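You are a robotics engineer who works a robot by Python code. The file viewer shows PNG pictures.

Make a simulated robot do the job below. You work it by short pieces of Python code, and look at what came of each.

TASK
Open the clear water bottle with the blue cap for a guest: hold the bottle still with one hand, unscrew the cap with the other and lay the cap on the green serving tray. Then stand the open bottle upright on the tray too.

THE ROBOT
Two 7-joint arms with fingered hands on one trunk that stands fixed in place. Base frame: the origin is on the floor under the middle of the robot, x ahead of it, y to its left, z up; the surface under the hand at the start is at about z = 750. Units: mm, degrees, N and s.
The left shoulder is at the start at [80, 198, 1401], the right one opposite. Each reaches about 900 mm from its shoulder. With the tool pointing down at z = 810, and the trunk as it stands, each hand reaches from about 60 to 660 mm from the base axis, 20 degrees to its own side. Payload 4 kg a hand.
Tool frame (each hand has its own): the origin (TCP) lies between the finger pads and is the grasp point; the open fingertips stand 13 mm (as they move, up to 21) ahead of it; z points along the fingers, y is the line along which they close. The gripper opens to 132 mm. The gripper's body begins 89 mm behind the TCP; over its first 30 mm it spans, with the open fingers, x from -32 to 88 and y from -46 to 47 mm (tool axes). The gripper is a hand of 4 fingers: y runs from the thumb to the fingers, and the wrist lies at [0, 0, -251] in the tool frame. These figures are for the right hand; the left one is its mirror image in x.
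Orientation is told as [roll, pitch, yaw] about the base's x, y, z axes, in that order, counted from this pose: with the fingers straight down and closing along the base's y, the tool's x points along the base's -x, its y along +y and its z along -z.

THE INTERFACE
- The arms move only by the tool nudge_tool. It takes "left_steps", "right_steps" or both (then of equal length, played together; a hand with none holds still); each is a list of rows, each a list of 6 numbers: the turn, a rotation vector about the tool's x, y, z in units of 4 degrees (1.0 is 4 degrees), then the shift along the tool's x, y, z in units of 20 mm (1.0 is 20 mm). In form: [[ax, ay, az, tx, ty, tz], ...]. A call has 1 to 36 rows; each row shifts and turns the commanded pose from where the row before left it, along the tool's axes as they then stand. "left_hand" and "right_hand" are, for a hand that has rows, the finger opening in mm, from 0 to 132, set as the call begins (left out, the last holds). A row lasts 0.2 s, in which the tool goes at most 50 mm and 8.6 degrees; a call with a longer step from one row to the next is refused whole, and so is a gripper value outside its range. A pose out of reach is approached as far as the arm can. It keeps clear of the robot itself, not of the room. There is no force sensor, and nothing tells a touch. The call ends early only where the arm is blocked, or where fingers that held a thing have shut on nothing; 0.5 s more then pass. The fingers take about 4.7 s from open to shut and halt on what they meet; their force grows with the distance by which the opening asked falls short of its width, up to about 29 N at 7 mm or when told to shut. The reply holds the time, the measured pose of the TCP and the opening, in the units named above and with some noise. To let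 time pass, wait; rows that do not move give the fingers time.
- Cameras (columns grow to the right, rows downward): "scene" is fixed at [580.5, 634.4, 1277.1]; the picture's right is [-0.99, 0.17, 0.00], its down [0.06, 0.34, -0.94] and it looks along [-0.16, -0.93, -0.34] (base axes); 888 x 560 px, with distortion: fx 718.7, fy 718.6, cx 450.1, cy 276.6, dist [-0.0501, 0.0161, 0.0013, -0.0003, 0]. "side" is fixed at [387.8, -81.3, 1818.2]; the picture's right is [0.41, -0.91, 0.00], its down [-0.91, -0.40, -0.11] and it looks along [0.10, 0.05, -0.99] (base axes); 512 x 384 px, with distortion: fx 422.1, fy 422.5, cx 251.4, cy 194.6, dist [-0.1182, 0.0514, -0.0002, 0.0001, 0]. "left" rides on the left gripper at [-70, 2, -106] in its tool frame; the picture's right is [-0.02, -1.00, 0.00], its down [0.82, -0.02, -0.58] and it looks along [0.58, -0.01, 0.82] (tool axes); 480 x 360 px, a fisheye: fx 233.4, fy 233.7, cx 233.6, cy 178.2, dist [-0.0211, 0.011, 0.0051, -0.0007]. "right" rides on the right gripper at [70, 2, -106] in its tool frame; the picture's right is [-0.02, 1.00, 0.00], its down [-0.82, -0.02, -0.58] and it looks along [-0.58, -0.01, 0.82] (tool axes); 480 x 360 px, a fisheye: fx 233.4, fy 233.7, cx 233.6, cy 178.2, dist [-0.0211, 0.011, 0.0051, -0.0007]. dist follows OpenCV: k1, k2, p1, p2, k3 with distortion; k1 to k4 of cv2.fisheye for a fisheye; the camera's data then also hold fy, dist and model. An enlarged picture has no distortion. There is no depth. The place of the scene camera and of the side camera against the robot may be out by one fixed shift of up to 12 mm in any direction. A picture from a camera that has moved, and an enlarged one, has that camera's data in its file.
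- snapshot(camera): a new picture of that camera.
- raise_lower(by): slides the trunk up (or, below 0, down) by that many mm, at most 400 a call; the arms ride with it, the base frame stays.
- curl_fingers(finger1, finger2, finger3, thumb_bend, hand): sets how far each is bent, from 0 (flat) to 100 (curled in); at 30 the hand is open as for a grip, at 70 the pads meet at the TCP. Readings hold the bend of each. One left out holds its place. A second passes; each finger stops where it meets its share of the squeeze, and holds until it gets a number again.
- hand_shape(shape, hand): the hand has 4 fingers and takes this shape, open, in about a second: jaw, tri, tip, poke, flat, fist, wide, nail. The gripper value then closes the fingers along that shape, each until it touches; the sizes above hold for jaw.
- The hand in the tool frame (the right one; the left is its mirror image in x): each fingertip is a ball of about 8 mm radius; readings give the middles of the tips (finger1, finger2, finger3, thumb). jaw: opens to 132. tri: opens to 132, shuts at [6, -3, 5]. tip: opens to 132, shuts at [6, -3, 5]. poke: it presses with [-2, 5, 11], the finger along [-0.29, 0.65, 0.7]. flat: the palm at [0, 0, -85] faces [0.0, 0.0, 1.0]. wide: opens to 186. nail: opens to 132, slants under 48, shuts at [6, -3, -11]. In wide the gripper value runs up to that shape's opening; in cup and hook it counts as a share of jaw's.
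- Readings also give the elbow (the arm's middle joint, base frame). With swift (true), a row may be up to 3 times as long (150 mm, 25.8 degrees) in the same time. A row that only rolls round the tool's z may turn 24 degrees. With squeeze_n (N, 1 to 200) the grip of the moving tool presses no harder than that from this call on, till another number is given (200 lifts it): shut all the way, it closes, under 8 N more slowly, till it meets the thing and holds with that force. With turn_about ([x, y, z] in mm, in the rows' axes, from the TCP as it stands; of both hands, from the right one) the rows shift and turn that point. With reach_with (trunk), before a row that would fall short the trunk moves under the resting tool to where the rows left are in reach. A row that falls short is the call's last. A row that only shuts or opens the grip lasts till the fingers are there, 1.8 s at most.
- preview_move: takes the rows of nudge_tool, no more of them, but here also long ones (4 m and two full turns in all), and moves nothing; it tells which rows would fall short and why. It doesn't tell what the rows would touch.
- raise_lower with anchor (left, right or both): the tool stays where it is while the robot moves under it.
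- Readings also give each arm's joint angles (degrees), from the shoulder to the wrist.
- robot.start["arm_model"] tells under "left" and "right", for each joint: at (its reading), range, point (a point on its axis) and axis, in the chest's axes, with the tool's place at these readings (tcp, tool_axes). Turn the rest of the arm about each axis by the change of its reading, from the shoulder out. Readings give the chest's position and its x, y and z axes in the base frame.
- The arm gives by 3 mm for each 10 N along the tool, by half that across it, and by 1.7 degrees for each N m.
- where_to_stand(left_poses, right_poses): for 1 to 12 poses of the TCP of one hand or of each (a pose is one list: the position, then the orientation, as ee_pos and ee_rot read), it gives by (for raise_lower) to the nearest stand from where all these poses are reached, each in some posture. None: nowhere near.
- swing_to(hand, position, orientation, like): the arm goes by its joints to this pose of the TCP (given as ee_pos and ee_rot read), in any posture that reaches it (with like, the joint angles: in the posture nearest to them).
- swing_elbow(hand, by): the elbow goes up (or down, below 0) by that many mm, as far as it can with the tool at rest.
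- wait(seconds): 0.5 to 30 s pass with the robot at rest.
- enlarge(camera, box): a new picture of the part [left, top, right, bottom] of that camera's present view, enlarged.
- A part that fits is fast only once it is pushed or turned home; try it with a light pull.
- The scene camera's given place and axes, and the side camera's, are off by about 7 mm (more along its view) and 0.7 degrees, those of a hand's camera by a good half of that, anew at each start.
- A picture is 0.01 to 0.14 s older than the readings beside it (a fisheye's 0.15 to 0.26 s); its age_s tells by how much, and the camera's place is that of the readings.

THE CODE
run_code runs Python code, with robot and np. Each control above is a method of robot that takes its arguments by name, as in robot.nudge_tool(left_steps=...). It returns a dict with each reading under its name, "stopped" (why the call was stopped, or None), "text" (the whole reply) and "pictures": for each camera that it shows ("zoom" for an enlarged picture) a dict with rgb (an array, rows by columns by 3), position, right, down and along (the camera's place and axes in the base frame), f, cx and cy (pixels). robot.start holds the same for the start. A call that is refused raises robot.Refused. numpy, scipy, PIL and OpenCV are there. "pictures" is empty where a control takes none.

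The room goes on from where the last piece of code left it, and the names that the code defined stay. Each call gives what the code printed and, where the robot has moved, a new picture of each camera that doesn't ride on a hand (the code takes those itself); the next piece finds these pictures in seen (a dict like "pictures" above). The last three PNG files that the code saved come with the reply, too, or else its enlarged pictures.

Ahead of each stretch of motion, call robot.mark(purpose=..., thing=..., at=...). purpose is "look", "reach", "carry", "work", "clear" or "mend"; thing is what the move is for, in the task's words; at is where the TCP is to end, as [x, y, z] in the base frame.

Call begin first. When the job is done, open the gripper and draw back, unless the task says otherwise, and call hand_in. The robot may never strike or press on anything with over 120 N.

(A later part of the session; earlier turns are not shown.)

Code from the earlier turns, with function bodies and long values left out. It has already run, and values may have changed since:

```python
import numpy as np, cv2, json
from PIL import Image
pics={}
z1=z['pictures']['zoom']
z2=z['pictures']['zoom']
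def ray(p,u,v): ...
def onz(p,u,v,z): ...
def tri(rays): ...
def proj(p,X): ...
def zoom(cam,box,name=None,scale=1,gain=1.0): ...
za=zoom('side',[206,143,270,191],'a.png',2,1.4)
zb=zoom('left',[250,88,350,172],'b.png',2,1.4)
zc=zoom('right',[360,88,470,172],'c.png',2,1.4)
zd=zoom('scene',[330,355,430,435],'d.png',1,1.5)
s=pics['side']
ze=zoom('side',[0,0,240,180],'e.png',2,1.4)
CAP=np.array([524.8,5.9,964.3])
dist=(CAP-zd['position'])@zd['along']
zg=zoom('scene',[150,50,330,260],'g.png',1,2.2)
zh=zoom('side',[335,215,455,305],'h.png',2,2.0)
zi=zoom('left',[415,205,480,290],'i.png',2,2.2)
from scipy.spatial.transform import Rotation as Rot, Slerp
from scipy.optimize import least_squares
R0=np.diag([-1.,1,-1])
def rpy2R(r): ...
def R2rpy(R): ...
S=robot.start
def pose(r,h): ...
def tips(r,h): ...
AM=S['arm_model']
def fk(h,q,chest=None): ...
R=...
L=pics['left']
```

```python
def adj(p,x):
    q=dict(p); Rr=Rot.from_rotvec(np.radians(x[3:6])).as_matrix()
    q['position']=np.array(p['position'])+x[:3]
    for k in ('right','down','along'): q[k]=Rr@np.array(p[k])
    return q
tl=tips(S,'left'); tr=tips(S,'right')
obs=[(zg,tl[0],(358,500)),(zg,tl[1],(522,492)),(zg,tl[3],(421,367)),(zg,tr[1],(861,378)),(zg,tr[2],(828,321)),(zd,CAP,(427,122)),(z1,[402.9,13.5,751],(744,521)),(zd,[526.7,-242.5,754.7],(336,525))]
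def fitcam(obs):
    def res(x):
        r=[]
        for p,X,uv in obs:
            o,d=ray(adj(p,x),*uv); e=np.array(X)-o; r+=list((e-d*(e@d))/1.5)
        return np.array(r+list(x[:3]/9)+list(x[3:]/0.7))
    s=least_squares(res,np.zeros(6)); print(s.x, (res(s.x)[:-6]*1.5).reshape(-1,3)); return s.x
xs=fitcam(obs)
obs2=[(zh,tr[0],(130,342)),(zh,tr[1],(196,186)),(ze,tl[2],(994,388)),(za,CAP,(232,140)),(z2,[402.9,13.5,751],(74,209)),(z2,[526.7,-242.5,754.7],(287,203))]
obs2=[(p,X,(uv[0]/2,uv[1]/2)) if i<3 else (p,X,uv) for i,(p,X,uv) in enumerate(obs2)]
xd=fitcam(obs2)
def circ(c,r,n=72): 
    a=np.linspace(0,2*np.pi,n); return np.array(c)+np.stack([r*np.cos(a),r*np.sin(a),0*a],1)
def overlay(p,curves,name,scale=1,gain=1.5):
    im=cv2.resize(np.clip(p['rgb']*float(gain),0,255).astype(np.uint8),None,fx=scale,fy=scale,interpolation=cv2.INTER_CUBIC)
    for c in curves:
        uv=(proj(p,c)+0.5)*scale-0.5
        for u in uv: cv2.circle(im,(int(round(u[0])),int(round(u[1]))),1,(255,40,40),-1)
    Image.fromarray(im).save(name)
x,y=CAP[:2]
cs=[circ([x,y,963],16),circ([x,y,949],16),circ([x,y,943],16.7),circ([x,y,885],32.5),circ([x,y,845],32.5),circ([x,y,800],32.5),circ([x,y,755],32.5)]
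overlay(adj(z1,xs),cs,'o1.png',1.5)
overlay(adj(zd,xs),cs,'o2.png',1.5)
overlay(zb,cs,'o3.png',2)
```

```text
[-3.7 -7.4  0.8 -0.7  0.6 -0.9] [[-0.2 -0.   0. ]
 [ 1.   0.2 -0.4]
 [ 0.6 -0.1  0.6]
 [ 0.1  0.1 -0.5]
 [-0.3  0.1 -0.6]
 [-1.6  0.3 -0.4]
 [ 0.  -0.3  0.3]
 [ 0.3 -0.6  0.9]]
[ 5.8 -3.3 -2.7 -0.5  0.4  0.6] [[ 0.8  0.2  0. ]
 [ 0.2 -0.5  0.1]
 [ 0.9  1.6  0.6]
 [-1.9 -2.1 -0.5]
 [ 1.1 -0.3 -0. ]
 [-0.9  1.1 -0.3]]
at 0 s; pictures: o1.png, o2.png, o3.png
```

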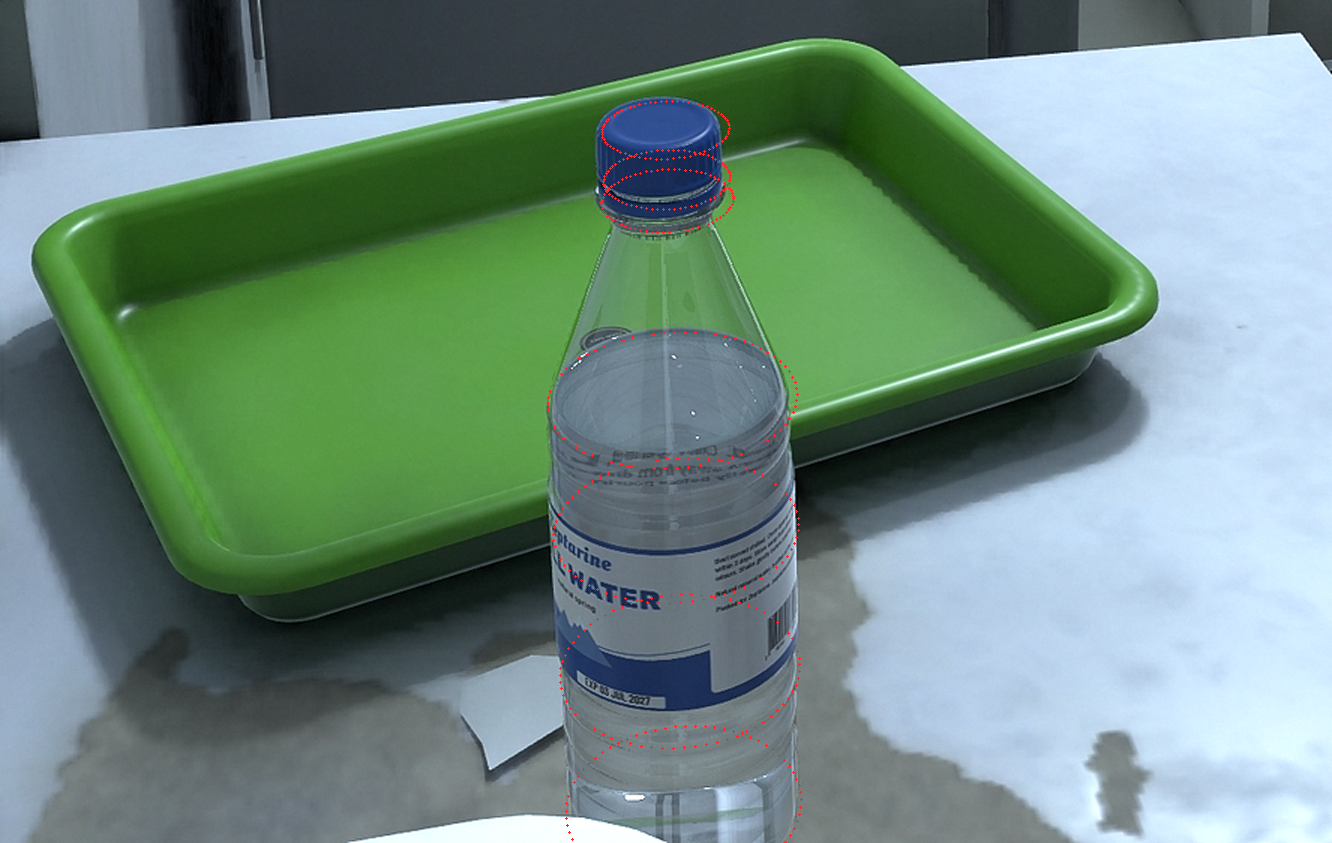

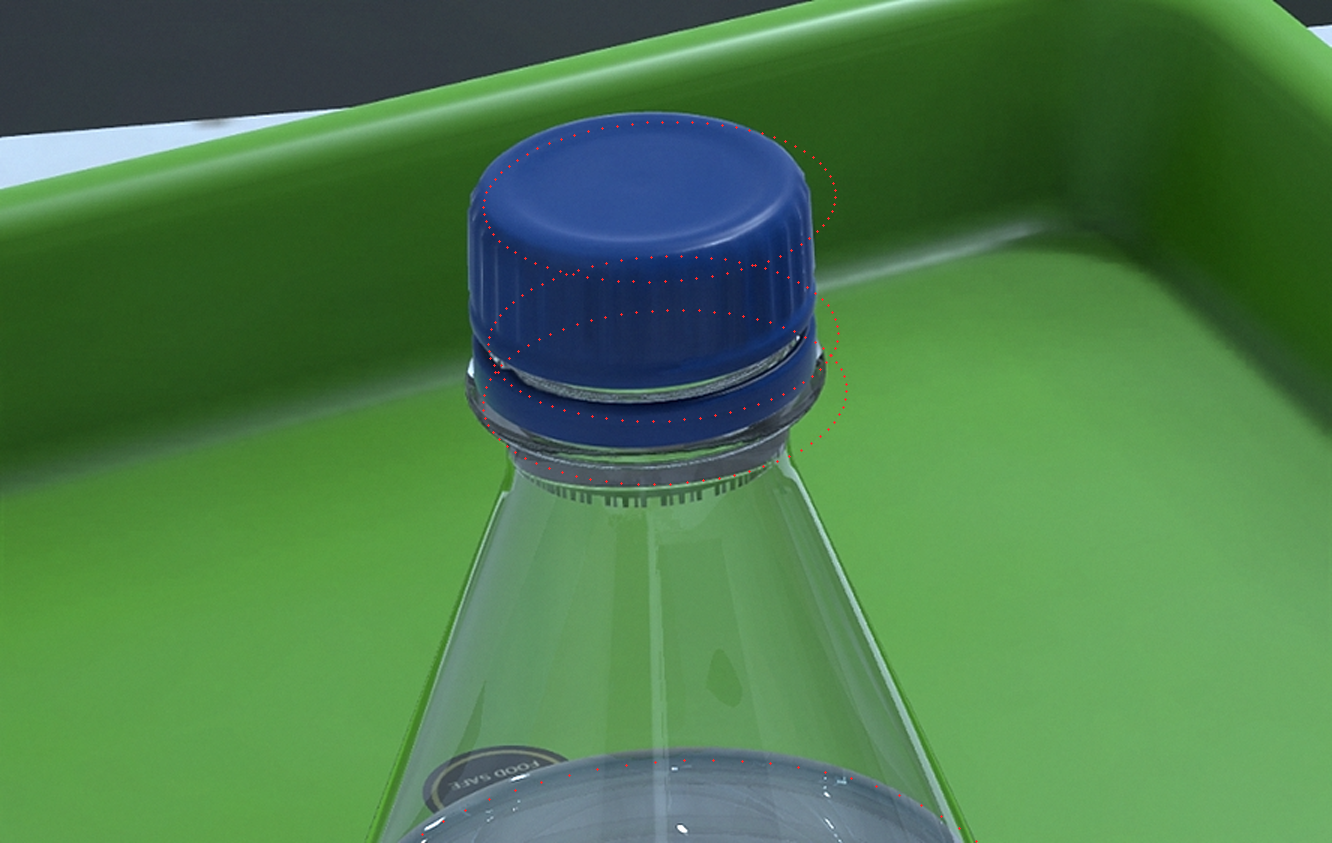

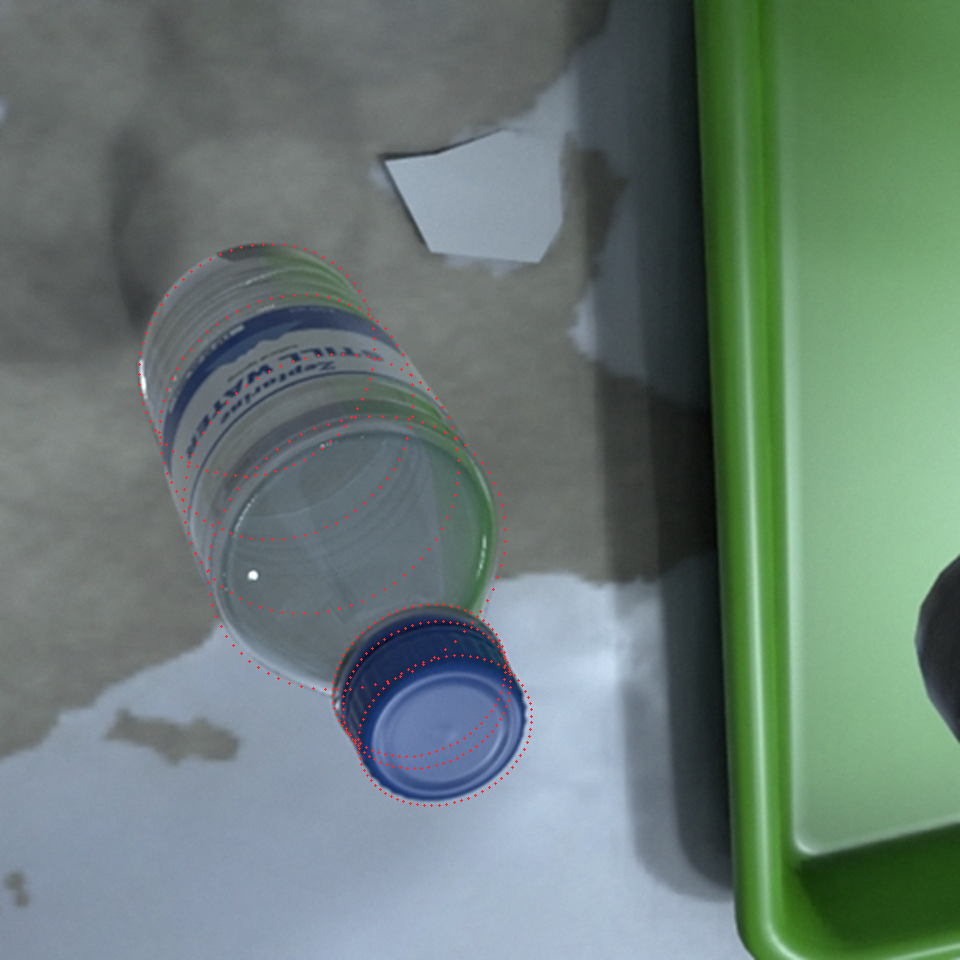

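```python
def sideR(az,pitch):
    a,t=np.radians([az,pitch])
    z=np.array([np.cos(a)*np.cos(t),np.sin(a)*np.cos(t),-np.sin(t)])
    y=np.array([-np.sin(a),np.cos(a),0]); return np.stack([np.cross(y,z),y,z],1)
def ik(h,p,R,q0,chest=None,w=0.02):
    lo,hi=np.array(AM[h]['range']).T
    def res(q):
        pp,RR,_=fk(h,q,chest)
        return np.r_[pp-p,np.degrees(Rot.from_matrix(RR@R.T).as_rotvec())*3,w*(q-q0)]
    s=least_squares(res,np.clip(q0,lo+1e-3,hi-1e-3),bounds=(lo,hi)); return s.x,np.linalg.norm(s.fun[:6])
def rows_from(poses,p0,Rp):
    rows=[]
    for p,R in poses:
        rv=np.degrees(Rot.from_matrix(Rp.T@R).as_rotvec())/4; t=Rp.T@(p-p0)/20
        rows.append([float(v) for v in np.r_[rv,t]]); p0,Rp=p,R
    return rows
def ease(n,k=0.6):
    s=np.arange(1,n+1)/n; return (1-k)*s+k*(3*s**2-2*s**3)
def bez(P,s):
    P=[np.array(p,float) for p in P]
    while len(P)>1: P=[(1-s)*a+s*b for a,b in zip(P[:-1],P[1:])]
    return P[0]
def slerp(Ra,Rb,s): return Ra@Rot.from_rotvec(Rot.from_matrix(Ra.T@Rb).as_rotvec()*s).as_matrix()
B=np.array([526,6.5])
pl,Rl=pose(S,'left'); pr,Rr_=pose(S,'right')
for az,pt in [(-45,10),(-55,10),(-65,10),(-55,0)]:
    Rg=sideR(az,pt); G=np.r_[B,845]+Rg[:,2]*3; pre=G-Rg[:,2]*75
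    q=np.array(S['left_joint angles']); print('az',az,pt)
    for i,s in enumerate(ease(20)):
        p=bez([pl,pl+[-40,10,-120],pre-Rg[:,2]*60+[0,0,60],pre],s); R=slerp(Rl,Rg,s)
        q,e=ik('left',p,R,q)
        if i%4==3: print(p,q,round(e,1))
    q,e=ik('left',G,Rg,q); print('G',q,round(e,1),fk('left',q)[2][3:6].ravel())
    for T in ([520,-190,850],[480,-210,850]):
        q2,e=ik('left',np.array(T),Rg,q); print('T',q2,round(e,1))
```

```text
az -45 10
[ 601.9  119.3 1112.1] [  -6.8   13.9   54.4   57.3  120.1  152.5 -150.4] 0.0
[ 550.1  113.7 1033.4] [  -3.4   -9.7   39.8   94.1  152.7  118.8 -136.4] 0.0
[493.4  96.5 952.3] [ -10.8   -6.7  -12.1  130.4  164.    82.2 -123.5] 40.5
[468.9  73.6 890.2] [-21.2 -13.1 -26.  113.  164.    2.6 -77.7] 61.9
[475.9  56.6 857.5] [  8.8   0.9 -26.   89.4 113.7 -62.3  -8. ] 0.0
G [ -3.8  10.  -24.6  76.3 120.1 -49.8 -18.2] 0.0 [ 102.1  196.1 1064.4  170.8  191.6  986.4  353.1  179.4  888. ]
T [-38.3  15.6 -12.7  58.4 164.  -22.7 -64.9] 2.1
T [-43.   11.2 -12.2  65.1 164.  -17.5 -66.3] 11.5
az -55 10
[ 602.9  120.1 1112.1] [  -6.1   14.4   54.2   56.8  121.4  152.5 -151.7] 0.0
[ 555.1  117.9 1033.4] [  -0.6   -8.    40.1   91.2  156.3  120.2 -141.5] 0.0
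[503.4 104.9 952.3] [  -5.3    0.3  -12.1  128.   164.    98.6 -139.5] 53.8
[480.3  83.2 890.2] [ 14.8   0.6 -26.  105.6  92.4 -74.1  25.2] 0.0
[485.3  64.6 857.5] [ 14.9   9.  -26.   81.6 112.  -80.   -0.7] 0.0
G [  1.8  16.2 -25.1  69.5 115.8 -65.9 -10.7] 0.0 [ 137.4  199.3 1068.7  204.9  201.3  989.5  385.8  206.8  888. ]
T [-31.8  23.  -21.5  57.9 137.6 -34.5 -38.2] 0.0
T [-38.5  18.2 -21.4  64.4 144.4 -28.2 -45.6] 0.0
az -65 10
[ 603.9  120.7 1112.1] [  -5.5   15.    53.9   56.1  122.6  152.7 -152.9] 0.0
[ 560.7  121.1 1033.4] [   1.7   -5.8   40.3   87.7  159.3  122.  -146.5] 0.0
[514.7 111.4 952.3] [   0.7    8.3  -12.1  122.2  164.   114.9 -157. ] 61.8
[493.2  90.7 890.2] [ 18.1   9.  -26.   97.4  97.5 -88.7  27.4] 0.1
[496.   70.8 857.5] [ 17.4  19.1 -26.   69.9 112.7 -94.3   2.6] 0.0
G [  5.1  24.4 -25.   58.6 114.8 -80.3  -7.7] 0.0 [ 183.9  206.8 1080.2  247.4  212.5  997.9  422.7  228.1  888. ]
T [-26.   29.3 -22.2  49.2 127.4 -49.9 -26.5] 0.0
T [-31.8  23.2 -23.1  59.5 127.6 -43.  -27.2] 0.0
az -55 0
[ 602.8  120.2 1110.8] [  -5.8   13.5   53.1   59.6  123.2  151.2 -150.1] 0.0
[ 554.7  118.4 1026.8] [   0.6   -9.8   37.3   94.4  162.2  113.6 -138.3] 0.0
[502.8 105.8 939.1] [ -11.2   -6.6  -12.1  127.9  164.    77.9 -122.4] 70.5
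[479.5  84.3 875.1] [ 17.1   2.9 -26.   93.2 107.2 -75.6  10.3] 0.0
[484.7  65.5 845. ] [ 15.9  17.1 -25.4  58.1 129.2 -90.  -15.3] 0.0
G [  2.4  23.7 -23.   46.  136.1 -79.  -25.7] 0.0 [ 186.2  201.9 1080.2  232.6  203.8  987.   383.6  209.9  844.9]
T [-31.4  28.8 -12.2  26.6 164.  -58.7 -53.2] 4.0
T [-37.2  20.  -12.2  42.2 164.  -49.2 -55.4] 6.1
at 0 s; pictures: none, as the robot has not moved
```

```python
for az,pt in [(-30,10),(-45,10),(-55,10),(-45,20)]:
    Rg=sideR(az,pt); G=np.r_[B,845]+Rg[:,2]*3; pre=G-Rg[:,2]*75
    P=[(bez([pl,pl+[-40,10,-120],pre-Rg[:,2]*60+[0,0,60],pre],s),slerp(Rl,Rg,s)) for s in ease(20)]
    P+=[(G,Rg),(G+[0,0,60],Rg),(np.array([520,-190,910.]),Rg),(np.array([520,-190,850.]),Rg)]
    r=robot.preview_move(left_steps=rows_from(P,pl,Rl)); print(az,pt,r['text'],[k for k in r])
Rg=sideR(-50,10); G=np.r_[B,845]+Rg[:,2]*3; pre=G-Rg[:,2]*85
print(robot.where_to_stand(left_poses=[list(map(float,np.r_[p,R2rpy(Rg)])) for p in (pre,G,[520,-190,850])],right_poses=[[526,6,965,0,0,0],[480,-300,770,0,0,0]])['text'])
q0=np.array(S['left_joint angles']); q1,e=ik('left',pre,Rg,np.array([10,0,-10,80,110,-70,0.])); print(q1,e)
for s in np.linspace(0,1,11):
    p,R,pts=fk('left',q0+(q1-q0)*s); print(p,R[:,2]*10,pts[5],pts[3])
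```

```text
-30 10 left hand would fall short: row 11, 12, 13, 14, 15, 16, 17, 18, 19, 20, 21, 22, 23 (row 11: joint 5 at its end (1 is at the shoulder); short by 13.0 mm and 3.0 degrees; another posture of the arm reaches the last pose; with reach_with the robot looks for a place from which the rows are in reach)
left fingertips at the last pose, as now bent (base frame): [[562.0, -129.0, 868.0], [556.0, -126.0, 833.0], [482.0, -254.0, 833.0], [488.0, -257.0, 868.0]] ['stopped', 'text', 'left hand would fall short', 'left fingertips at the last pose, as now bent (base frame)', 'pictures']
-45 10 left hand would fall short: row 10, 11, 12, 13, 14, 15, 16, 17, 18, 19, 20, 21, 22, 23, 24 (row 10: joint 5 at its end (1 is at the shoulder); short by 14.0 mm and 3.0 degrees; another posture of the arm reaches the last pose; with reach_with the robot looks for a place from which the rows are in reach)
left fingertips at the last pose, as now bent (base frame): [[576.0, -143.0, 868.0], [572.0, -138.0, 833.0], [467.0, -243.0, 833.0], [472.0, -247.0, 868.0]] ['stopped', 'text', 'left hand would fall short', 'left fingertips at the last pose, as now bent (base frame)', 'pictures']
-55 10 left hand would fall short: row 10, 11, 12, 13, 14, 15, 16, 17, 18, 19, 20, 21, 22, 23, 24 (row 10: joint 5 at its end (1 is at the shoulder); short by 22.0 mm and 5.0 degrees; another posture of the arm reaches the last pose; with reach_with the robot looks for a place from which the rows are in reach)
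left fingertips at the last pose, as now bent (base frame): [[584.0, -153.0, 868.0], [580.0, -148.0, 833.0], [459.0, -233.0, 833.0], [462.0, -238.0, 868.0]] ['stopped', 'text', 'left hand would fall short', 'left fingertips at the last pose, as now bent (base frame)', 'pictures']
-45 20 left hand would fall short: row 11, 12, 13, 14, 15, 16, 17, 18, 19, 20, 21, 22, 23, 24 (row 11: joint 5 at its end (1 is at the shoulder); short by 19.0 mm and 4.0 degrees; another posture of the arm reaches the last pose; with reach_with the robot looks for a place from which the rows are in reach)
left fingertips at the last pose, as now bent (base frame): [[578.0, -145.0, 867.0], [570.0, -136.0, 833.0], [465.0, -241.0, 833.0], [474.0, -249.0, 867.0]] ['stopped', 'text', 'left hand would fall short', 'left fingertips at the last pose, as now bent (base frame)', 'pictures']
by: -200.0
[ 14.5  -3.7 -11.5  80.7 111.8 -73.9  -1.9] 0.0013189310555368184
[ 622.4  117.7 1165.8] [  0.   0. -10.] [ 621.5  117.5 1417.1] [ 338.5  159.4 1305.2]
[ 650.   216.4 1114.6] [ 0.8  3.1 -9.5] [ 629.   138.7 1352.7] [ 335.5  170.2 1267.4]
[ 680.1  297.9 1083.9] [ 2.1  5.5 -8.1] [ 626.7  160.9 1287.7] [ 325.6  181.1 1230. ]
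[ 710.9  352.8 1065.3] [ 3.8  6.8 -6.3] [ 614.7  183.  1223.7] [ 309.   191.4 1193.9]
[ 737.9  376.2 1049.8] [ 5.8  6.8 -4.5] [ 593.2  204.1 1162. ] [ 286.   200.2 1160.3]
[ 754.5  367.9 1030.3] [ 7.6  5.8 -2.9] [ 562.8  223.  1103.8] [ 257.2  206.9 1130.4]
[ 753.1  331.5 1003.1] [ 9.1  3.7 -1.9] [ 524.4  238.8 1050.4] [ 223.3  210.8 1104.9]
[726.8 273.9 968.1] [ 9.9  0.9 -1.4] [ 479.   250.7 1002.8] [ 185.5  211.6 1084.9]
[671.2 204.4 928.8] [ 9.7 -2.1 -1.3] [428.  258.1 961.9] [ 144.9  208.8 1070.8]
[585.8 132.7 890.6] [ 8.5 -5.1 -1.5] [372.8 260.6 928.4] [ 102.9  202.4 1063.2]
[474.1  68.4 859.2] [ 6.3 -7.5 -1.7] [315.  258.  902.8] [  60.8  192.5 1062.3]
at 0 s; pictures: scene, side
```

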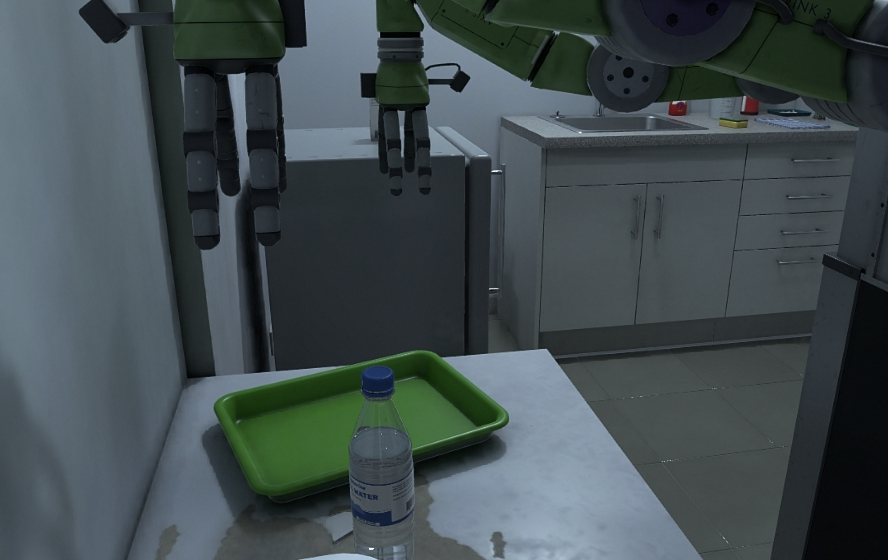

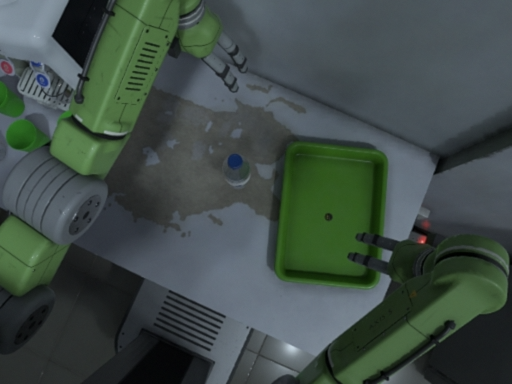

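```python
def fl(p,R): return list(map(float,np.r_[p,R2rpy(R)]))
def lpath(az,pt,n=22,bulge=15,zg=845):
    Rg=sideR(az,pt); G=np.r_[B,zg]+Rg[:,2]*3; pre=G-Rg[:,2]*70
    P=[]
    for s in ease(n):
        p=bez([pl,pl+[-70,0,-90],pre-Rg[:,2]*40+[0,0,70],pre],s)
        a=bez([[0],[bulge],[bulge],[az]],s)[0]
        P.append((p,sideR(a,90+(pt-90)*s)))
    return P,G,Rg
for az,pt,bul in [(0,10,0),(-10,10,5),(-20,10,10),(-30,10,15),(-20,20,10),(-30,20,15)]:
    P,G,Rg=lpath(az,pt,bulge=bul)
    Rt=sideR(az-20,pt)
    P+=[(G,Rg),(G+[0,0,60],Rg),(np.array([500,-195,910.]),Rt),(np.array([500,-195,850.]),Rt)]
    r=robot.preview_move(left_steps=rows_from(P,pl,Rl)); print(az,pt,r['text'].split('\n')[0])
    q=np.array(S['left_joint angles'])
    for i,(p,R) in enumerate(P):
        q,e=ik('left',p,R,q)
        if i%4==3 or i>20: print('   ',i,p,q,round(e,1))
    print(robot.where_to_stand(left_poses=[fl(*P[-5]),fl(*P[-4]),fl(*P[-1])])['text'])
print(robot.where_to_stand(right_poses=[[526,6,965,0,0,0],[480,-300,765,0,0,0]])['text'])
```

```text
0 10 every row is in reach
    3 [ 596.1  112.5 1127.1] [ -10.2   13.7   59.7   52.4  110.4  156.8 -148.5] 0.0
    7 [ 544.3   89.7 1063.1] [ -17.    -7.5   45.4   91.1  124.9  130.8 -124. ] 0.0
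    11 [488.8  52.1 985.3] [-32.1 -23.3  26.  109.6 131.4  87.6 -84.8] 0.0
    15 [456.6  20.1 914.9] [-49.2 -23.3  10.2 101.5 106.5  62.8 -37.1] 0.0
    19 [455.4   7.3 868.7] [-55.4 -13.5  -0.2  84.   76.3  62.2  -2.5] 0.0
    21 [460.    6.5 856.6] [-55.3  -9.3  -3.1  76.9  66.8  63.9   6.9] 0.0
    22 [529.    6.5 844.5] [-43.5   0.6  -4.9  66.3  61.3  52.   16.3] 0.0
    23 [529.    6.5 904.5] [-43.5  -8.4   2.2  80.7  74.9  49.8  -1. ] 0.0
    24 [ 500. -195.  910.] [-58.7   6.8   0.4  66.7  74.3  44.4   1.8] 0.0
    25 [ 500. -195.  850.] [-58.7  18.   -7.3  47.9  55.1  48.6  23.9] 0.0
by: -200.0
-10 10 every row is in reach
    3 [ 596.2  113.3 1127.1] [ -10.3   13.9   59.4   52.6  109.8  157.1 -147.3] 0.0
    7 [ 544.6   94.  1063.1] [ -17.1   -7.1   45.    91.2  123.1  131.5 -122. ] 0.0
    11 [489.7  61.7 985.3] [-31.4 -23.4  25.7 110.  130.4  88.3 -84. ] 0.0
    15 [457.7  32.9 914.9] [-45.3 -25.5   9.5 103.8 110.8  56.4 -38.9] 0.0
    19 [456.4  19.6 868.7] [-47.1 -17.9  -2.2  89.3  74.9  44.1   4.4] 0.0
    21 [461.   18.  856.6] [-44.9 -14.3  -5.4  83.2  59.   42.8  20.1] 0.0
    22 [528.9   6.  844.5] [-36.   -2.8  -6.8  71.8  50.1  35.   30.6] 0.0
    23 [528.9   6.  904.5] [-36.  -12.9   2.9  84.1  72.5  30.1   8.1] 0.0
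    24 [ 500. -195.  910.] [-52.6   2.    1.8  70.9  72.8  26.3   9. ] 0.0
    25 [ 500. -195.  850.] [-52.6  12.4  -6.4  54.8  43.9  33.1  37. ] 0.0
by: -200.0
-20 10 every row is in reach
    3 [ 596.4  114.1 1127.1] [ -10.3   14.    59.1   52.8  109.1  157.5 -146.1] 0.0
    7 [ 545.8   98.2 1063.1] [ -17.3   -6.6   44.6   91.   121.3  132.1 -120. ] 0.0
    11 [492.1  71.  985.3] [-30.5 -23.1  25.5 110.  129.5  88.8 -83.3] 0.0
    15 [461.   45.3 914.9] [-40.5 -27.2   9.  105.5 116.3  49.4 -42.3] 0.0
    19 [459.6  31.6 868.7] [-34.7 -19.3  -6.   93.6  64.6  22.7  19.8] 0.0
    21 [464.   29.1 856.6] [-29.  -15.3  -9.6  87.7  22.5  22.2  59.2] 0.0
    22 [528.8   5.5 844.5] [-26.5  -3.1 -10.   75.4  14.7  21.7  66.4] 0.0
    23 [528.8   5.5 904.5] [-26.4 -18.2   9.9  81.5  40.8  10.6  45.4] 0.1
    24 [ 500. -195.  910.] [-45.4  -3.3   9.1  68.6  41.8   8.9  44.9] 0.0
    25 [ 500. -195.  850.] [-45.4   7.5  -0.5  54.2  10.6  22.6  69.9] 0.0
by: -100.0
-30 10 left hand would fall short: row 20 (row 20: the arm can't take that pose from this posture; short by 8.0 mm and 4.0 degrees; another posture of the arm reaches the last pose; with reach_with the robot looks for a place from which the rows are in reach)
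    3 [ 596.7  114.8 1127.1] [ -10.4   14.3   58.8   53.   108.5  157.8 -144.9] 0.0
    7 [ 547.6  102.1 1063.1] [ -17.4   -5.8   44.2   90.7  119.5  132.8 -118. ] 0.0
    11 [496.2  79.7 985.3] [-29.5 -22.5  25.3 109.7 128.7  89.4 -82.7] 0.0
    15 [466.5  56.9 914.9] [-34.9 -28.4   8.8 106.5 123.9  42.3 -48. ] 0.0
    19 [464.9  42.7 868.7] [-19.8 -32.3  19.2  78.9 -22.1  12.5 104.7] 0.3
    21 [468.9  39.5 856.6] [-11.1 -29.6  22.2  67.3 -53.   30.9 120.7] 0.0
    22 [528.6   5.  844.5] [-16.4 -15.2  17.2  57.8 -42.   27.6 113.2] 0.0
    23 [528.6   5.  904.5] [-16.4 -29.7  36.7  61.6 -55.9  20.1 132. ] 0.0
    24 [ 500. -195.  910.] [-37.9 -12.4  32.7  49.6 -55.2  17.8 133.1] 0.0
    25 [ 500. -195.  850.] [-37.9   1.5  15.8  41.1 -37.2  28.1 108.6] 0.0
by: -100.0
-20 20 every row is in reach
    3 [ 596.6  114.  1127.8] [ -10.2   15.1   59.8   50.3  108.5  158.6 -147. ] 0.0
    7 [ 546.8   97.8 1067.4] [ -16.5   -4.7   47.1   86.8  118.8  137.7 -124.2] 0.0
    11 [494.5  70.1 994.7] [-28.4 -20.5  29.3 108.1 129.5  99.6 -91.9] 0.0
    15 [464.2  44.1 927.5] [-37.5 -27.5  14.2 108.5 129.   59.7 -61.7] 0.0
    19 [462.7  30.4 880.8] [-33.1 -24.9   3.2  99.7 121.3  23.4 -37.7] 0.0
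    21 [466.8  28.  867.9] [-28.3 -21.   -2.9  97.1 111.    9.9 -23.3] 0.0
    22 [528.6   5.5 844. ] [-26.2  -6.6  -7.4  85.1 100.1   6.8 -11.5] 0.1
    23 [528.6   5.5 904. ] [-26.2 -36.4  47.8  62.5 122.4   8.2 -34.6] 0.1
    24 [ 500. -195.  910.] [-45.2 -20.4  50.   44.1 125.9   7.2 -37.8] 0.0
    25 [ 500. -195.  850.] [-45.2   2.2   5.   63.5  97.2   5.7  -8.3] 0.2
by: -100.0
-30 20 every row is in reach
    3 [ 596.9  114.7 1127.8] [ -10.2   15.3   59.4   50.5  107.9  158.9 -145.8] 0.0
    7 [ 548.6  101.6 1067.4] [ -16.6   -4.    46.6   86.5  117.2  138.3 -122.2] 0.0
    11 [498.4  78.4 994.7] [-27.5 -19.9  29.  107.9 128.7 100.1 -91.3] 0.0
    15 [469.4  55.2 927.5] [-32.6 -28.5  13.9 109.5 136.2  55.  -67.9] 0.0
    19 [467.7  41.1 880.8] [-20.2 -56.4  69.2  50.  141.8  -5.5 -50.5] 0.2
    21 [471.5  38.  867.9] [-12.5 -52.5  72.1  36.7 133.1 -23.9 -38.9] 0.0
    22 [528.4   5.1 844. ] [-17.  -32.3  58.3  31.4 138.9 -19.8 -44.8] 0.0
    23 [528.4   5.1 904. ] [-17.  -46.3  81.6  25.8 128.6 -17.1 -35.4] 0.0
    24 [ 500. -195.  910.] [-38.3 -23.2  73.3  12.7 124.9 -14.8 -32.1] 0.0
    25 [ 500. -195.  850.] [-38.3 -10.9  48.4  21.2 138.7 -17.8 -44.9] 0.0
by: -100.0
by: -100.0
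at 0 s; pictures: scene, side
```

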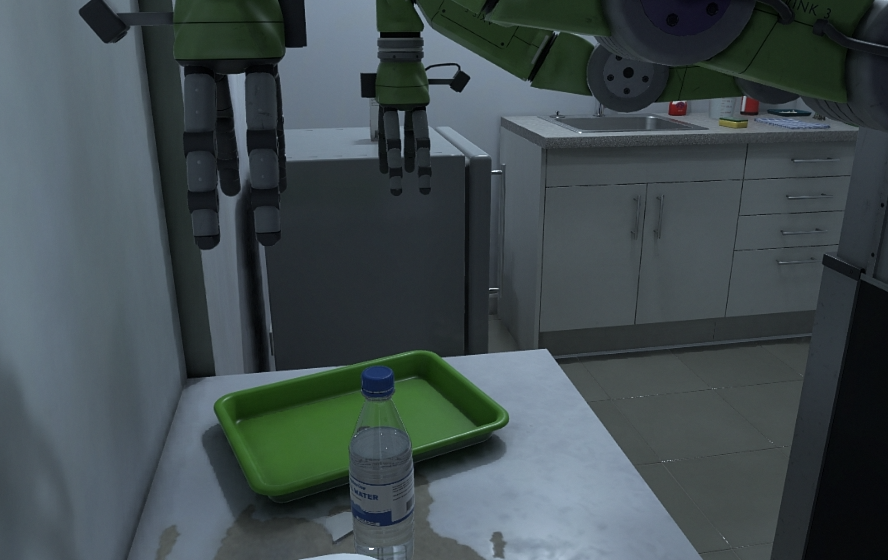

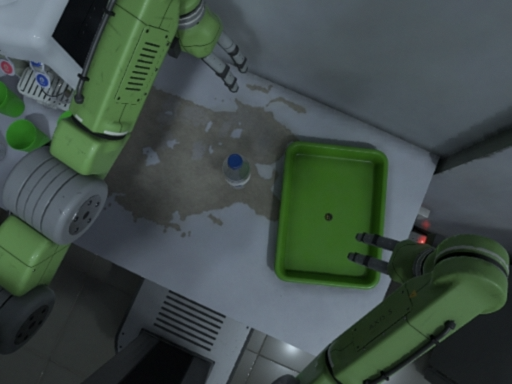

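```python
def handpts(h,w):
    P=[]
    for sx in (-18,18):
        for sy in (-1,1):
            for t in np.linspace(0,1,6): P.append([sx,sy*(35+(w/2+8-35)*t+8*np.sin(np.pi*t)),-89+100*t,11])
    sg=-1 if h=='left' else 1
    P+=[[sg*70,0,-106,25],[0,0,-125,52],[0,0,-180,45],[0,0,-251,65]]
    return np.array(P)
def clear_bottle(h,p,R,w,b=B):
    H=handpts(h,w); X=p+H[:,:3]@R.T; m=1e9
    for z in np.arange(751,965,4):
        rr=32 if z<880 else max(16,32-(z-880)*0.3)
        d=np.hypot(np.maximum(np.linalg.norm(X[:,:2]-b,axis=1)-rr,0),X[:,2]-z)-H[:,3]; m=min(m,d.min())
    return m
AZ,PT=-14,9
Rg=sideR(AZ,PT); G=np.r_[B,838]+Rg[:,2]*4; pre=G-Rg[:,2]*75
PL=[]
for s in ease(20):
    p=bez([pl,pl+[-110,-10,-70],pre-Rg[:,2]*55+[0,15,70],pre],s)
    a=bez([[0],[5],[5],[AZ]],s)[0]
    PL.append((p,sideR(a,90+(PT-90)*s)))
q=np.array(S['left_joint angles'])
for p,R in PL:
    q,e=ik('left',p,R,q); print(p,q,round(e,1),round(clear_bottle('left',p,R,110)),p-251*R[:,2])
Rt=sideR(AZ-20,PT)
print(robot.preview_move(left_steps=rows_from(PL+[(G,Rg),(G+[0,0,55],Rg),(np.array([495,-200,893.]),Rt),(np.array([495,-200,840.]),Rt),(np.array([495,-200,850.])-Rt[:,2]*90,Rt)],pl,Rl))['text'])
print(np.abs(np.array(rows_from(PL,pl,Rl))).max(0))
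# tray
z1c=adj(z1,xs); z2c=adj(z2,xd)
print('floor corner',tri([ray(z1c,84,207),ray(z2c,372,102)]))
print('rim corner',tri([ray(z1c,42,152),ray(z2c,391,87)]),tri([ray(z1c,150,378),ray(z2c,219,71)]),tri([ray(z1c,755,203),ray(z2c,197,313)]))
for nm,(u,v) in dict(a=(224,87),b=(374,101),c=(357,316),d=(205,301)).items(): print(nm,onz(z2c,u,v,754))
```

```text
[ 616.9  116.5 1157.6] [  -8.7   29.5   59.7   30.5  106.5  162.8 -154.2] 0.0 185 [ 608.2  116.4 1408.5]
[ 606.2  115.2 1150.1] [  -9.3   22.6   62.8   36.8  106.4  162.2 -153. ] 0.0 175 [ 586.1  114.9 1400.3]
[ 593.2  113.2 1140.2] [ -10.1   15.    64.4   45.5  106.9  160.9 -150.9] 0.0 161 [ 559.1  112.4 1388.8]
[ 578.4  110.5 1127.7] [ -11.2    7.6   63.8   56.3  108.2  158.2 -147.5] 0.0 145 [ 528.2  108.9 1373.7]
[ 562.2  106.9 1112.8] [ -12.7    0.9   60.7   68.5  110.7  153.6 -142.3] 0.0 126 [ 494.3  104.2 1354.5]
[ 545.1  102.4 1095.5] [ -14.7   -5.    55.8   80.8  114.6  146.6 -135.2] 0.0 106 [ 458.5   98.5 1331.1]
[ 527.8   97.1 1076.1] [ -17.2  -10.4   49.8   92.   119.3  137.2 -126.3] 0.0 85 [ 421.7   91.9 1303.5]
[ 510.8   91.  1054.9] [ -20.3  -15.6   43.4  101.3  124.1  125.8 -116.3] 0.0 64 [ 385.2   84.9 1272.1]
[ 494.8   84.3 1032.4] [ -23.9  -20.5   37.   108.3  128.1  112.9 -105.5] 0.0 44 [ 350.1   77.9 1237.4]
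[ 480.4   77.2 1009.2] [-28.  -24.8  30.8 112.6 130.4  99.3 -94.2] 0.0 32 [ 317.5   71.5 1200.1]
[468.   69.8 985.9] [-32.3 -28.   25.  114.4 130.5  86.1 -82.4] 0.0 24 [ 288.3   66.2 1161.1]
[458.1  62.4 963.1] [-36.5 -29.9  19.7 113.9 128.   74.  -70.1] 0.0 22 [ 263.2   62.4 1121.3]
[450.8  55.3 941.4] [-40.2 -30.4  14.9 111.6 123.   63.7 -57.3] 0.0 32 [ 242.9   60.4 1081.9]
[446.3  48.5 921.3] [-43.  -29.5  10.4 108.2 115.8  55.3 -44. ] 0.0 39 [ 227.6   60.4 1043.8]
[444.4  42.4 903.2] [-44.7 -27.7   6.2 104.1 106.5  48.6 -30.3] 0.0 40 [ 217.2   62.2 1008.1]
[444.8  37.  887.4] [-45.2 -25.1   2.3  99.5  95.4  43.3 -16.3] 0.0 41 [211.5  65.6 975.5]
[447.1  32.3 874.1] [-44.6 -22.2  -1.2  94.9  82.8  39.4  -2. ] 0.0 41 [209.8  70.  946.7]
[450.5  28.5 863.3] [-43.3 -19.2  -4.1  90.3  69.3  37.1  12.1] 0.0 41 [211.   74.8 922.3]
[454.4  25.6 855. ] [-41.5 -16.4  -6.2  86.1  56.4  36.4  24.5] 0.0 42 [214.   79.5 902.8]
[458.   23.5 849.1] [-39.8 -14.2  -7.7  82.5  45.8  36.7  34.1] 0.0 42 [217.4  83.4 888.4]
every row is in reach
left fingertips at the last pose, as now bent (base frame): [[467.0, -92.0, 882.0], [463.0, -89.0, 847.0], [380.0, -212.0, 847.0], [385.0, -215.0, 882.0]]
[0.5 1.3 0.2 1.3 0.4 0.6]
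floor corner (array([ 700.9, -294.6,  754.2]), [1.3, 1.3])
rim corner (array([ 721.1, -303.6,  785.4]), [1.1, 1.1]) (array([649.7, -87.4, 782.1]), [1.6, 1.6]) (array([ 345.5, -190.2,  780.5]), [0.2, 0.2])
a [ 637.5 -102.6  754. ]
b [ 704.7 -296.7  754. ]
c [ 428.7 -387.7  754. ]
d [ 363.2 -196.2  754. ]
at 0 s; pictures: scene, side
```

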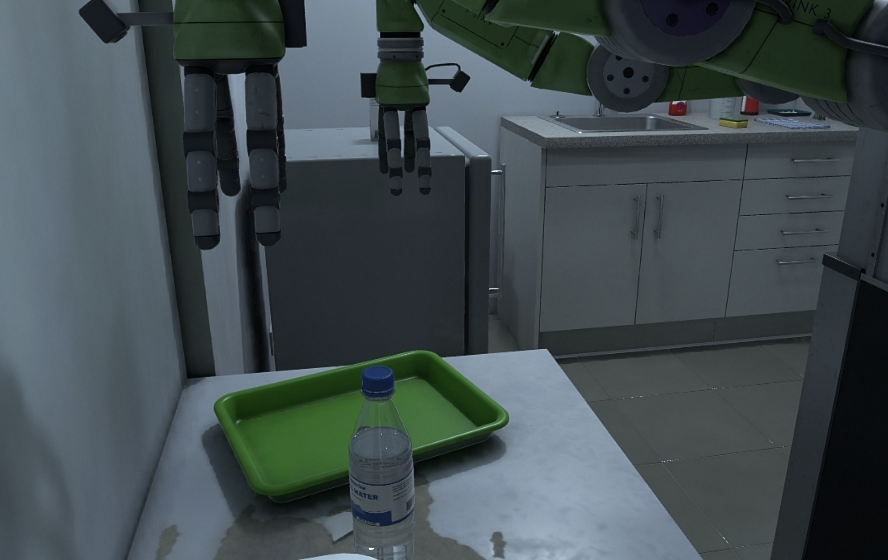

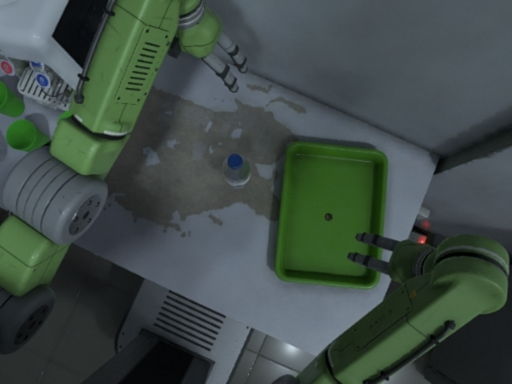

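```python
PL=[]
for s in ease(20):
    p=bez([pl,pl+[-175,-15,-55],pre-Rg[:,2]*45+[0,10,75],pre],s)
    a=bez([[0],[5],[5],[AZ]],s)[0]
    PL.append((p,sideR(a,90+(PT-90)*s)))
cl=[round(clear_bottle('left',p,R,115)) for p,R in PL]; print(cl)
rows=rows_from(PL,pl,Rl)
pv=robot.preview_move(left_steps=rows)['text']; print(pv)
assert min(cl)>35 and 'every row' in pv
cmd={'left':(pl,Rl),'right':(pr,Rr_)}
def go(h,P,w=None,**kw):
    global last
    a={h+'_steps':rows_from(P,*cmd[h])}
    if w is not None: a[h+'_hand']=w
    last=robot.nudge_tool(**a,**kw); cmd[h]=P[-1]
    print('stopped:',last['stopped'],'| aim',P[-1][0],R2rpy(P[-1][1])); print(last['text'])
    return last
robot.mark(purpose='reach',thing='clear water bottle',at=[float(v) for v in G])
r=go('left',PL,104)
pL1=robot.snapshot(camera='left')['pictures']['left']
zL1=zoom('left',[120,20,350,330])
x,y=B
cs=[circ([x,y,963],15.5),circ([x,y,949],15.5),circ([x,y,875],32),circ([x,y,845],32),circ([x,y,800],32),circ([x,y,755],32)]
overlay(pL1,cs,'o1.png',2);overlay(zL1,cs,'o2.png',2)
```

```text
[185, 174, 161, 146, 130, 113, 94, 77, 62, 52, 40, 37, 43, 46, 46, 44, 43, 43, 43, 43]
every row is in reach
left fingertips at the last pose, as now bent (base frame): [[482.0, 94.0, 868.0], [476.0, 96.0, 832.0], [440.0, -48.0, 832.0], [446.0, -49.0, 868.0]]
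stopped: None | aim [458.   23.5 849.1] [ -0. -81. -14.]
time_s: 5.3
left_ee_pos: [455.8, 25.9, 851.0]
left_ee_rot: [0.8, -81.0, -14.8]
left_grip_width: 101.4
left_shape: jaw
left_bend: [38.0, 38.0, 38.0, 40.0]
left_fingertips: [[-17.6, 59.7, 4.7], [18.0, 60.4, 4.8], [18.1, -60.1, 4.8], [-18.1, -59.8, 4.7]]
left_joint angles: [-39.9, -19.1, 0.3, 80.0, 46.8, 36.5, 33.1]
left_elbow: [21.8, 244.6, 1071.2]
right_ee_pos: [457.2, -330.6, 1088.1]
right_ee_rot: [0.2, 0.1, -0.1]
right_grip_width: 131.7
right_shape: jaw
right_bend: [30.0, 30.0, 30.0, 30.0]
right_fingertips: [[17.9, 73.7, 5.3], [-17.7, 73.2, 4.9], [-18.3, -73.6, 4.7], [17.8, -73.8, 4.9]]
right_joint angles: [19.5, -20.3, 93.8, 44.6, 105.6, 164.2, -3.9]
right_elbow: [189.4, -235.0, 1228.0]
left joints allow a turn about the tool's z of: [210.0, -130.0]
trunk travel left (down, up): [-811.0, 29.0]
chest position: [2.2, -0.9, 1398.6]
chest axes: [[1.0, 0.0, -0.0011], [0.0, 1.0, 0.0004], [0.0011, -0.0004, 1.0]]
at 5 s; pictures: scene, side, o1.png, o2.png
```

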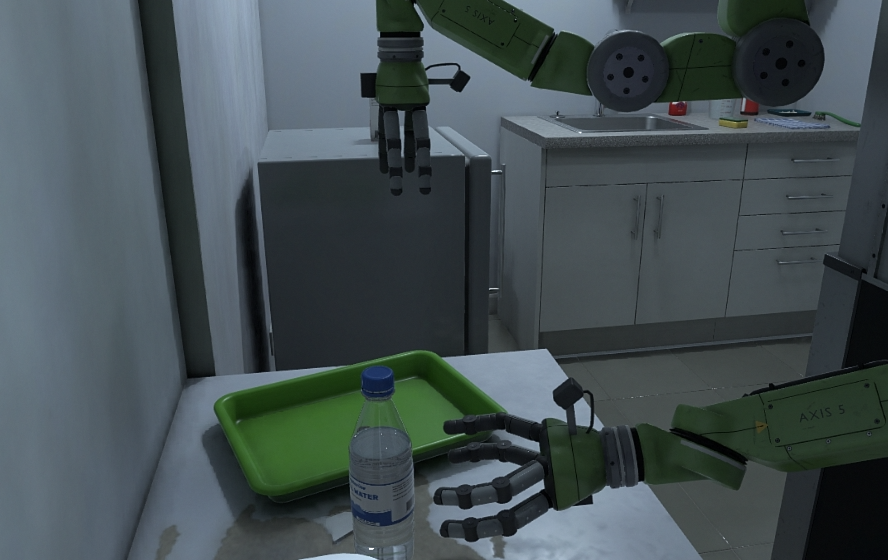

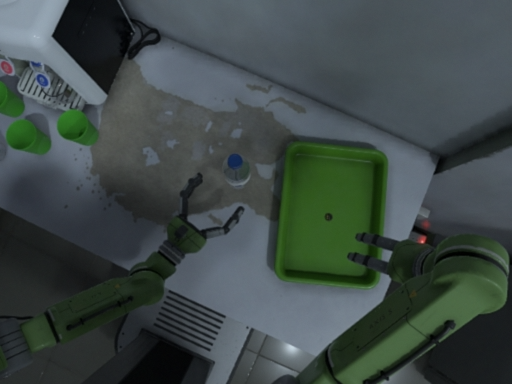

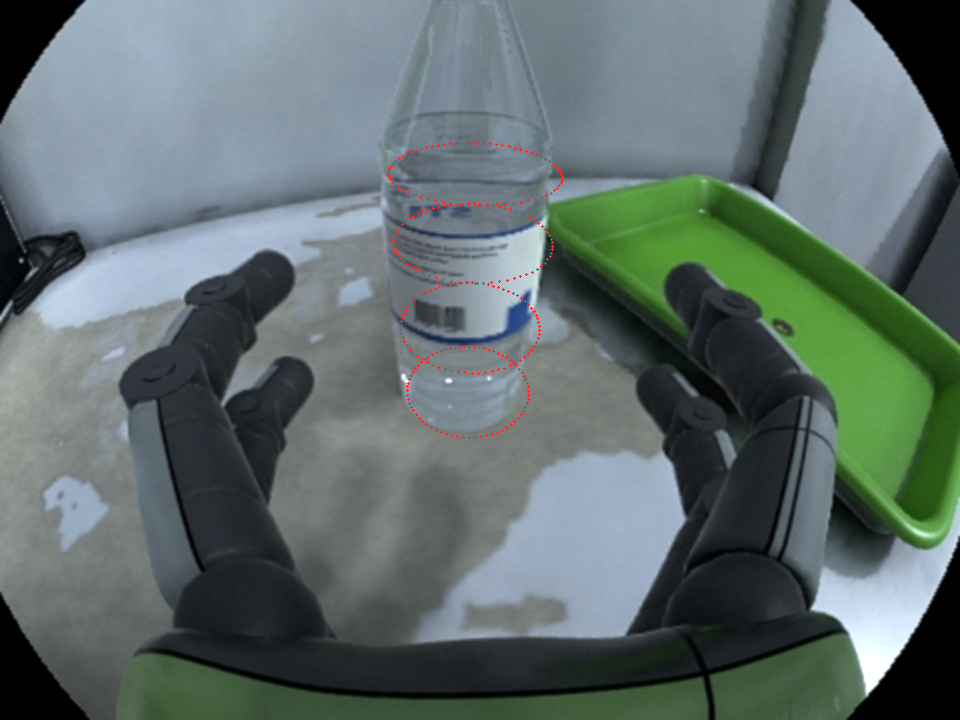

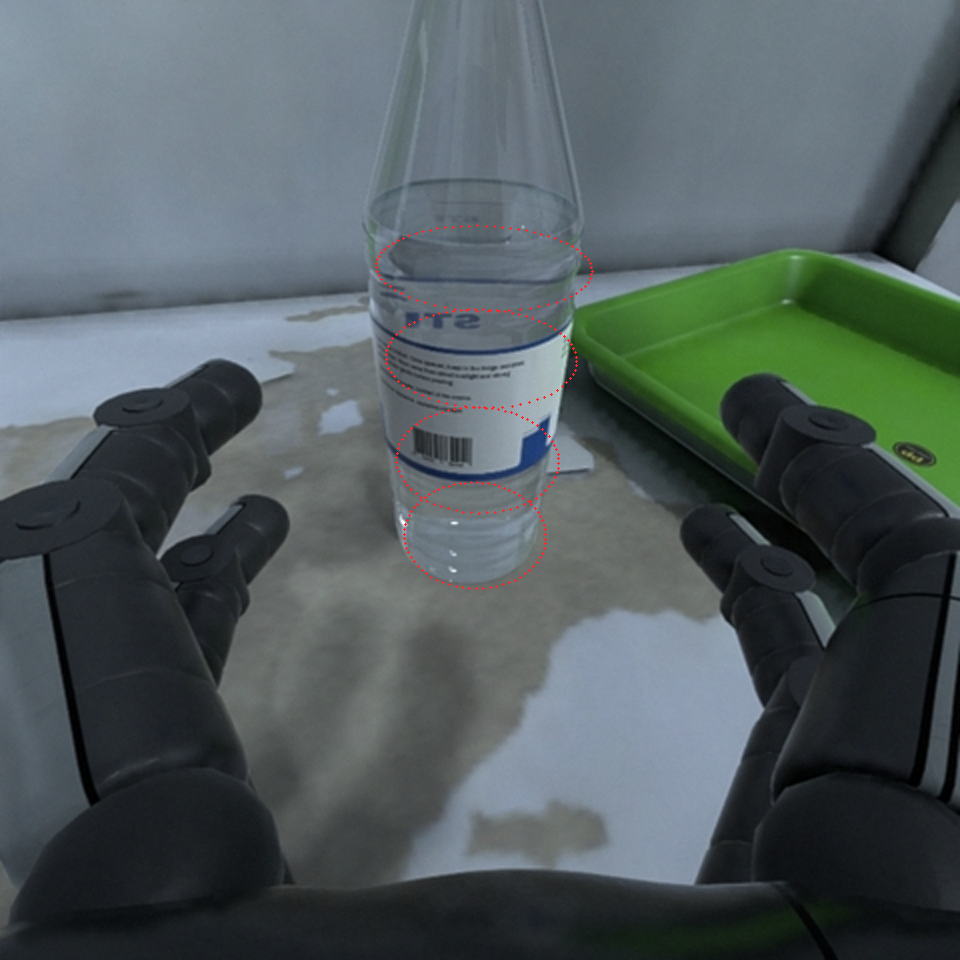

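```python
def sph(p,c,r=8,n=48):
    d=np.array(c)-p['position']; D=np.linalg.norm(d); d/=D
    a=np.cross(d,[0.3,0.2,1]); a/=np.linalg.norm(a); b=np.cross(d,a); t=np.linspace(0,2*np.pi,n)
    return np.array(c)+r*(np.outer(np.cos(t),a)+np.outer(np.sin(t),b))
r1=last
print(fk('left',r1['left_joint angles'],r1['chest position'])[0])
overlay(zL1,[sph(zL1,t) for t in tips(r1,'left')]+[sph(zL1,[526.7,-242.5,754.7],3),sph(zL1,[402.9,13.5,751],3)],'o1.png',2,2)
zR0=zoom('right',[80,100,390,220])
overlay(zR0,[sph(zR0,t) for t in tips(r1,'right')],'o2.png',2,2)
zS1=zoom('scene',[330,355,620,555]); c=adj(zS1,xs)
overlay(c,[sph(c,t) for t in tips(r1,'left')],'o3.png',1.5,2)
```

```text
[453.7  25.5 851.8]
at 5 s; pictures: o1.png, o2.png, o3.png
```

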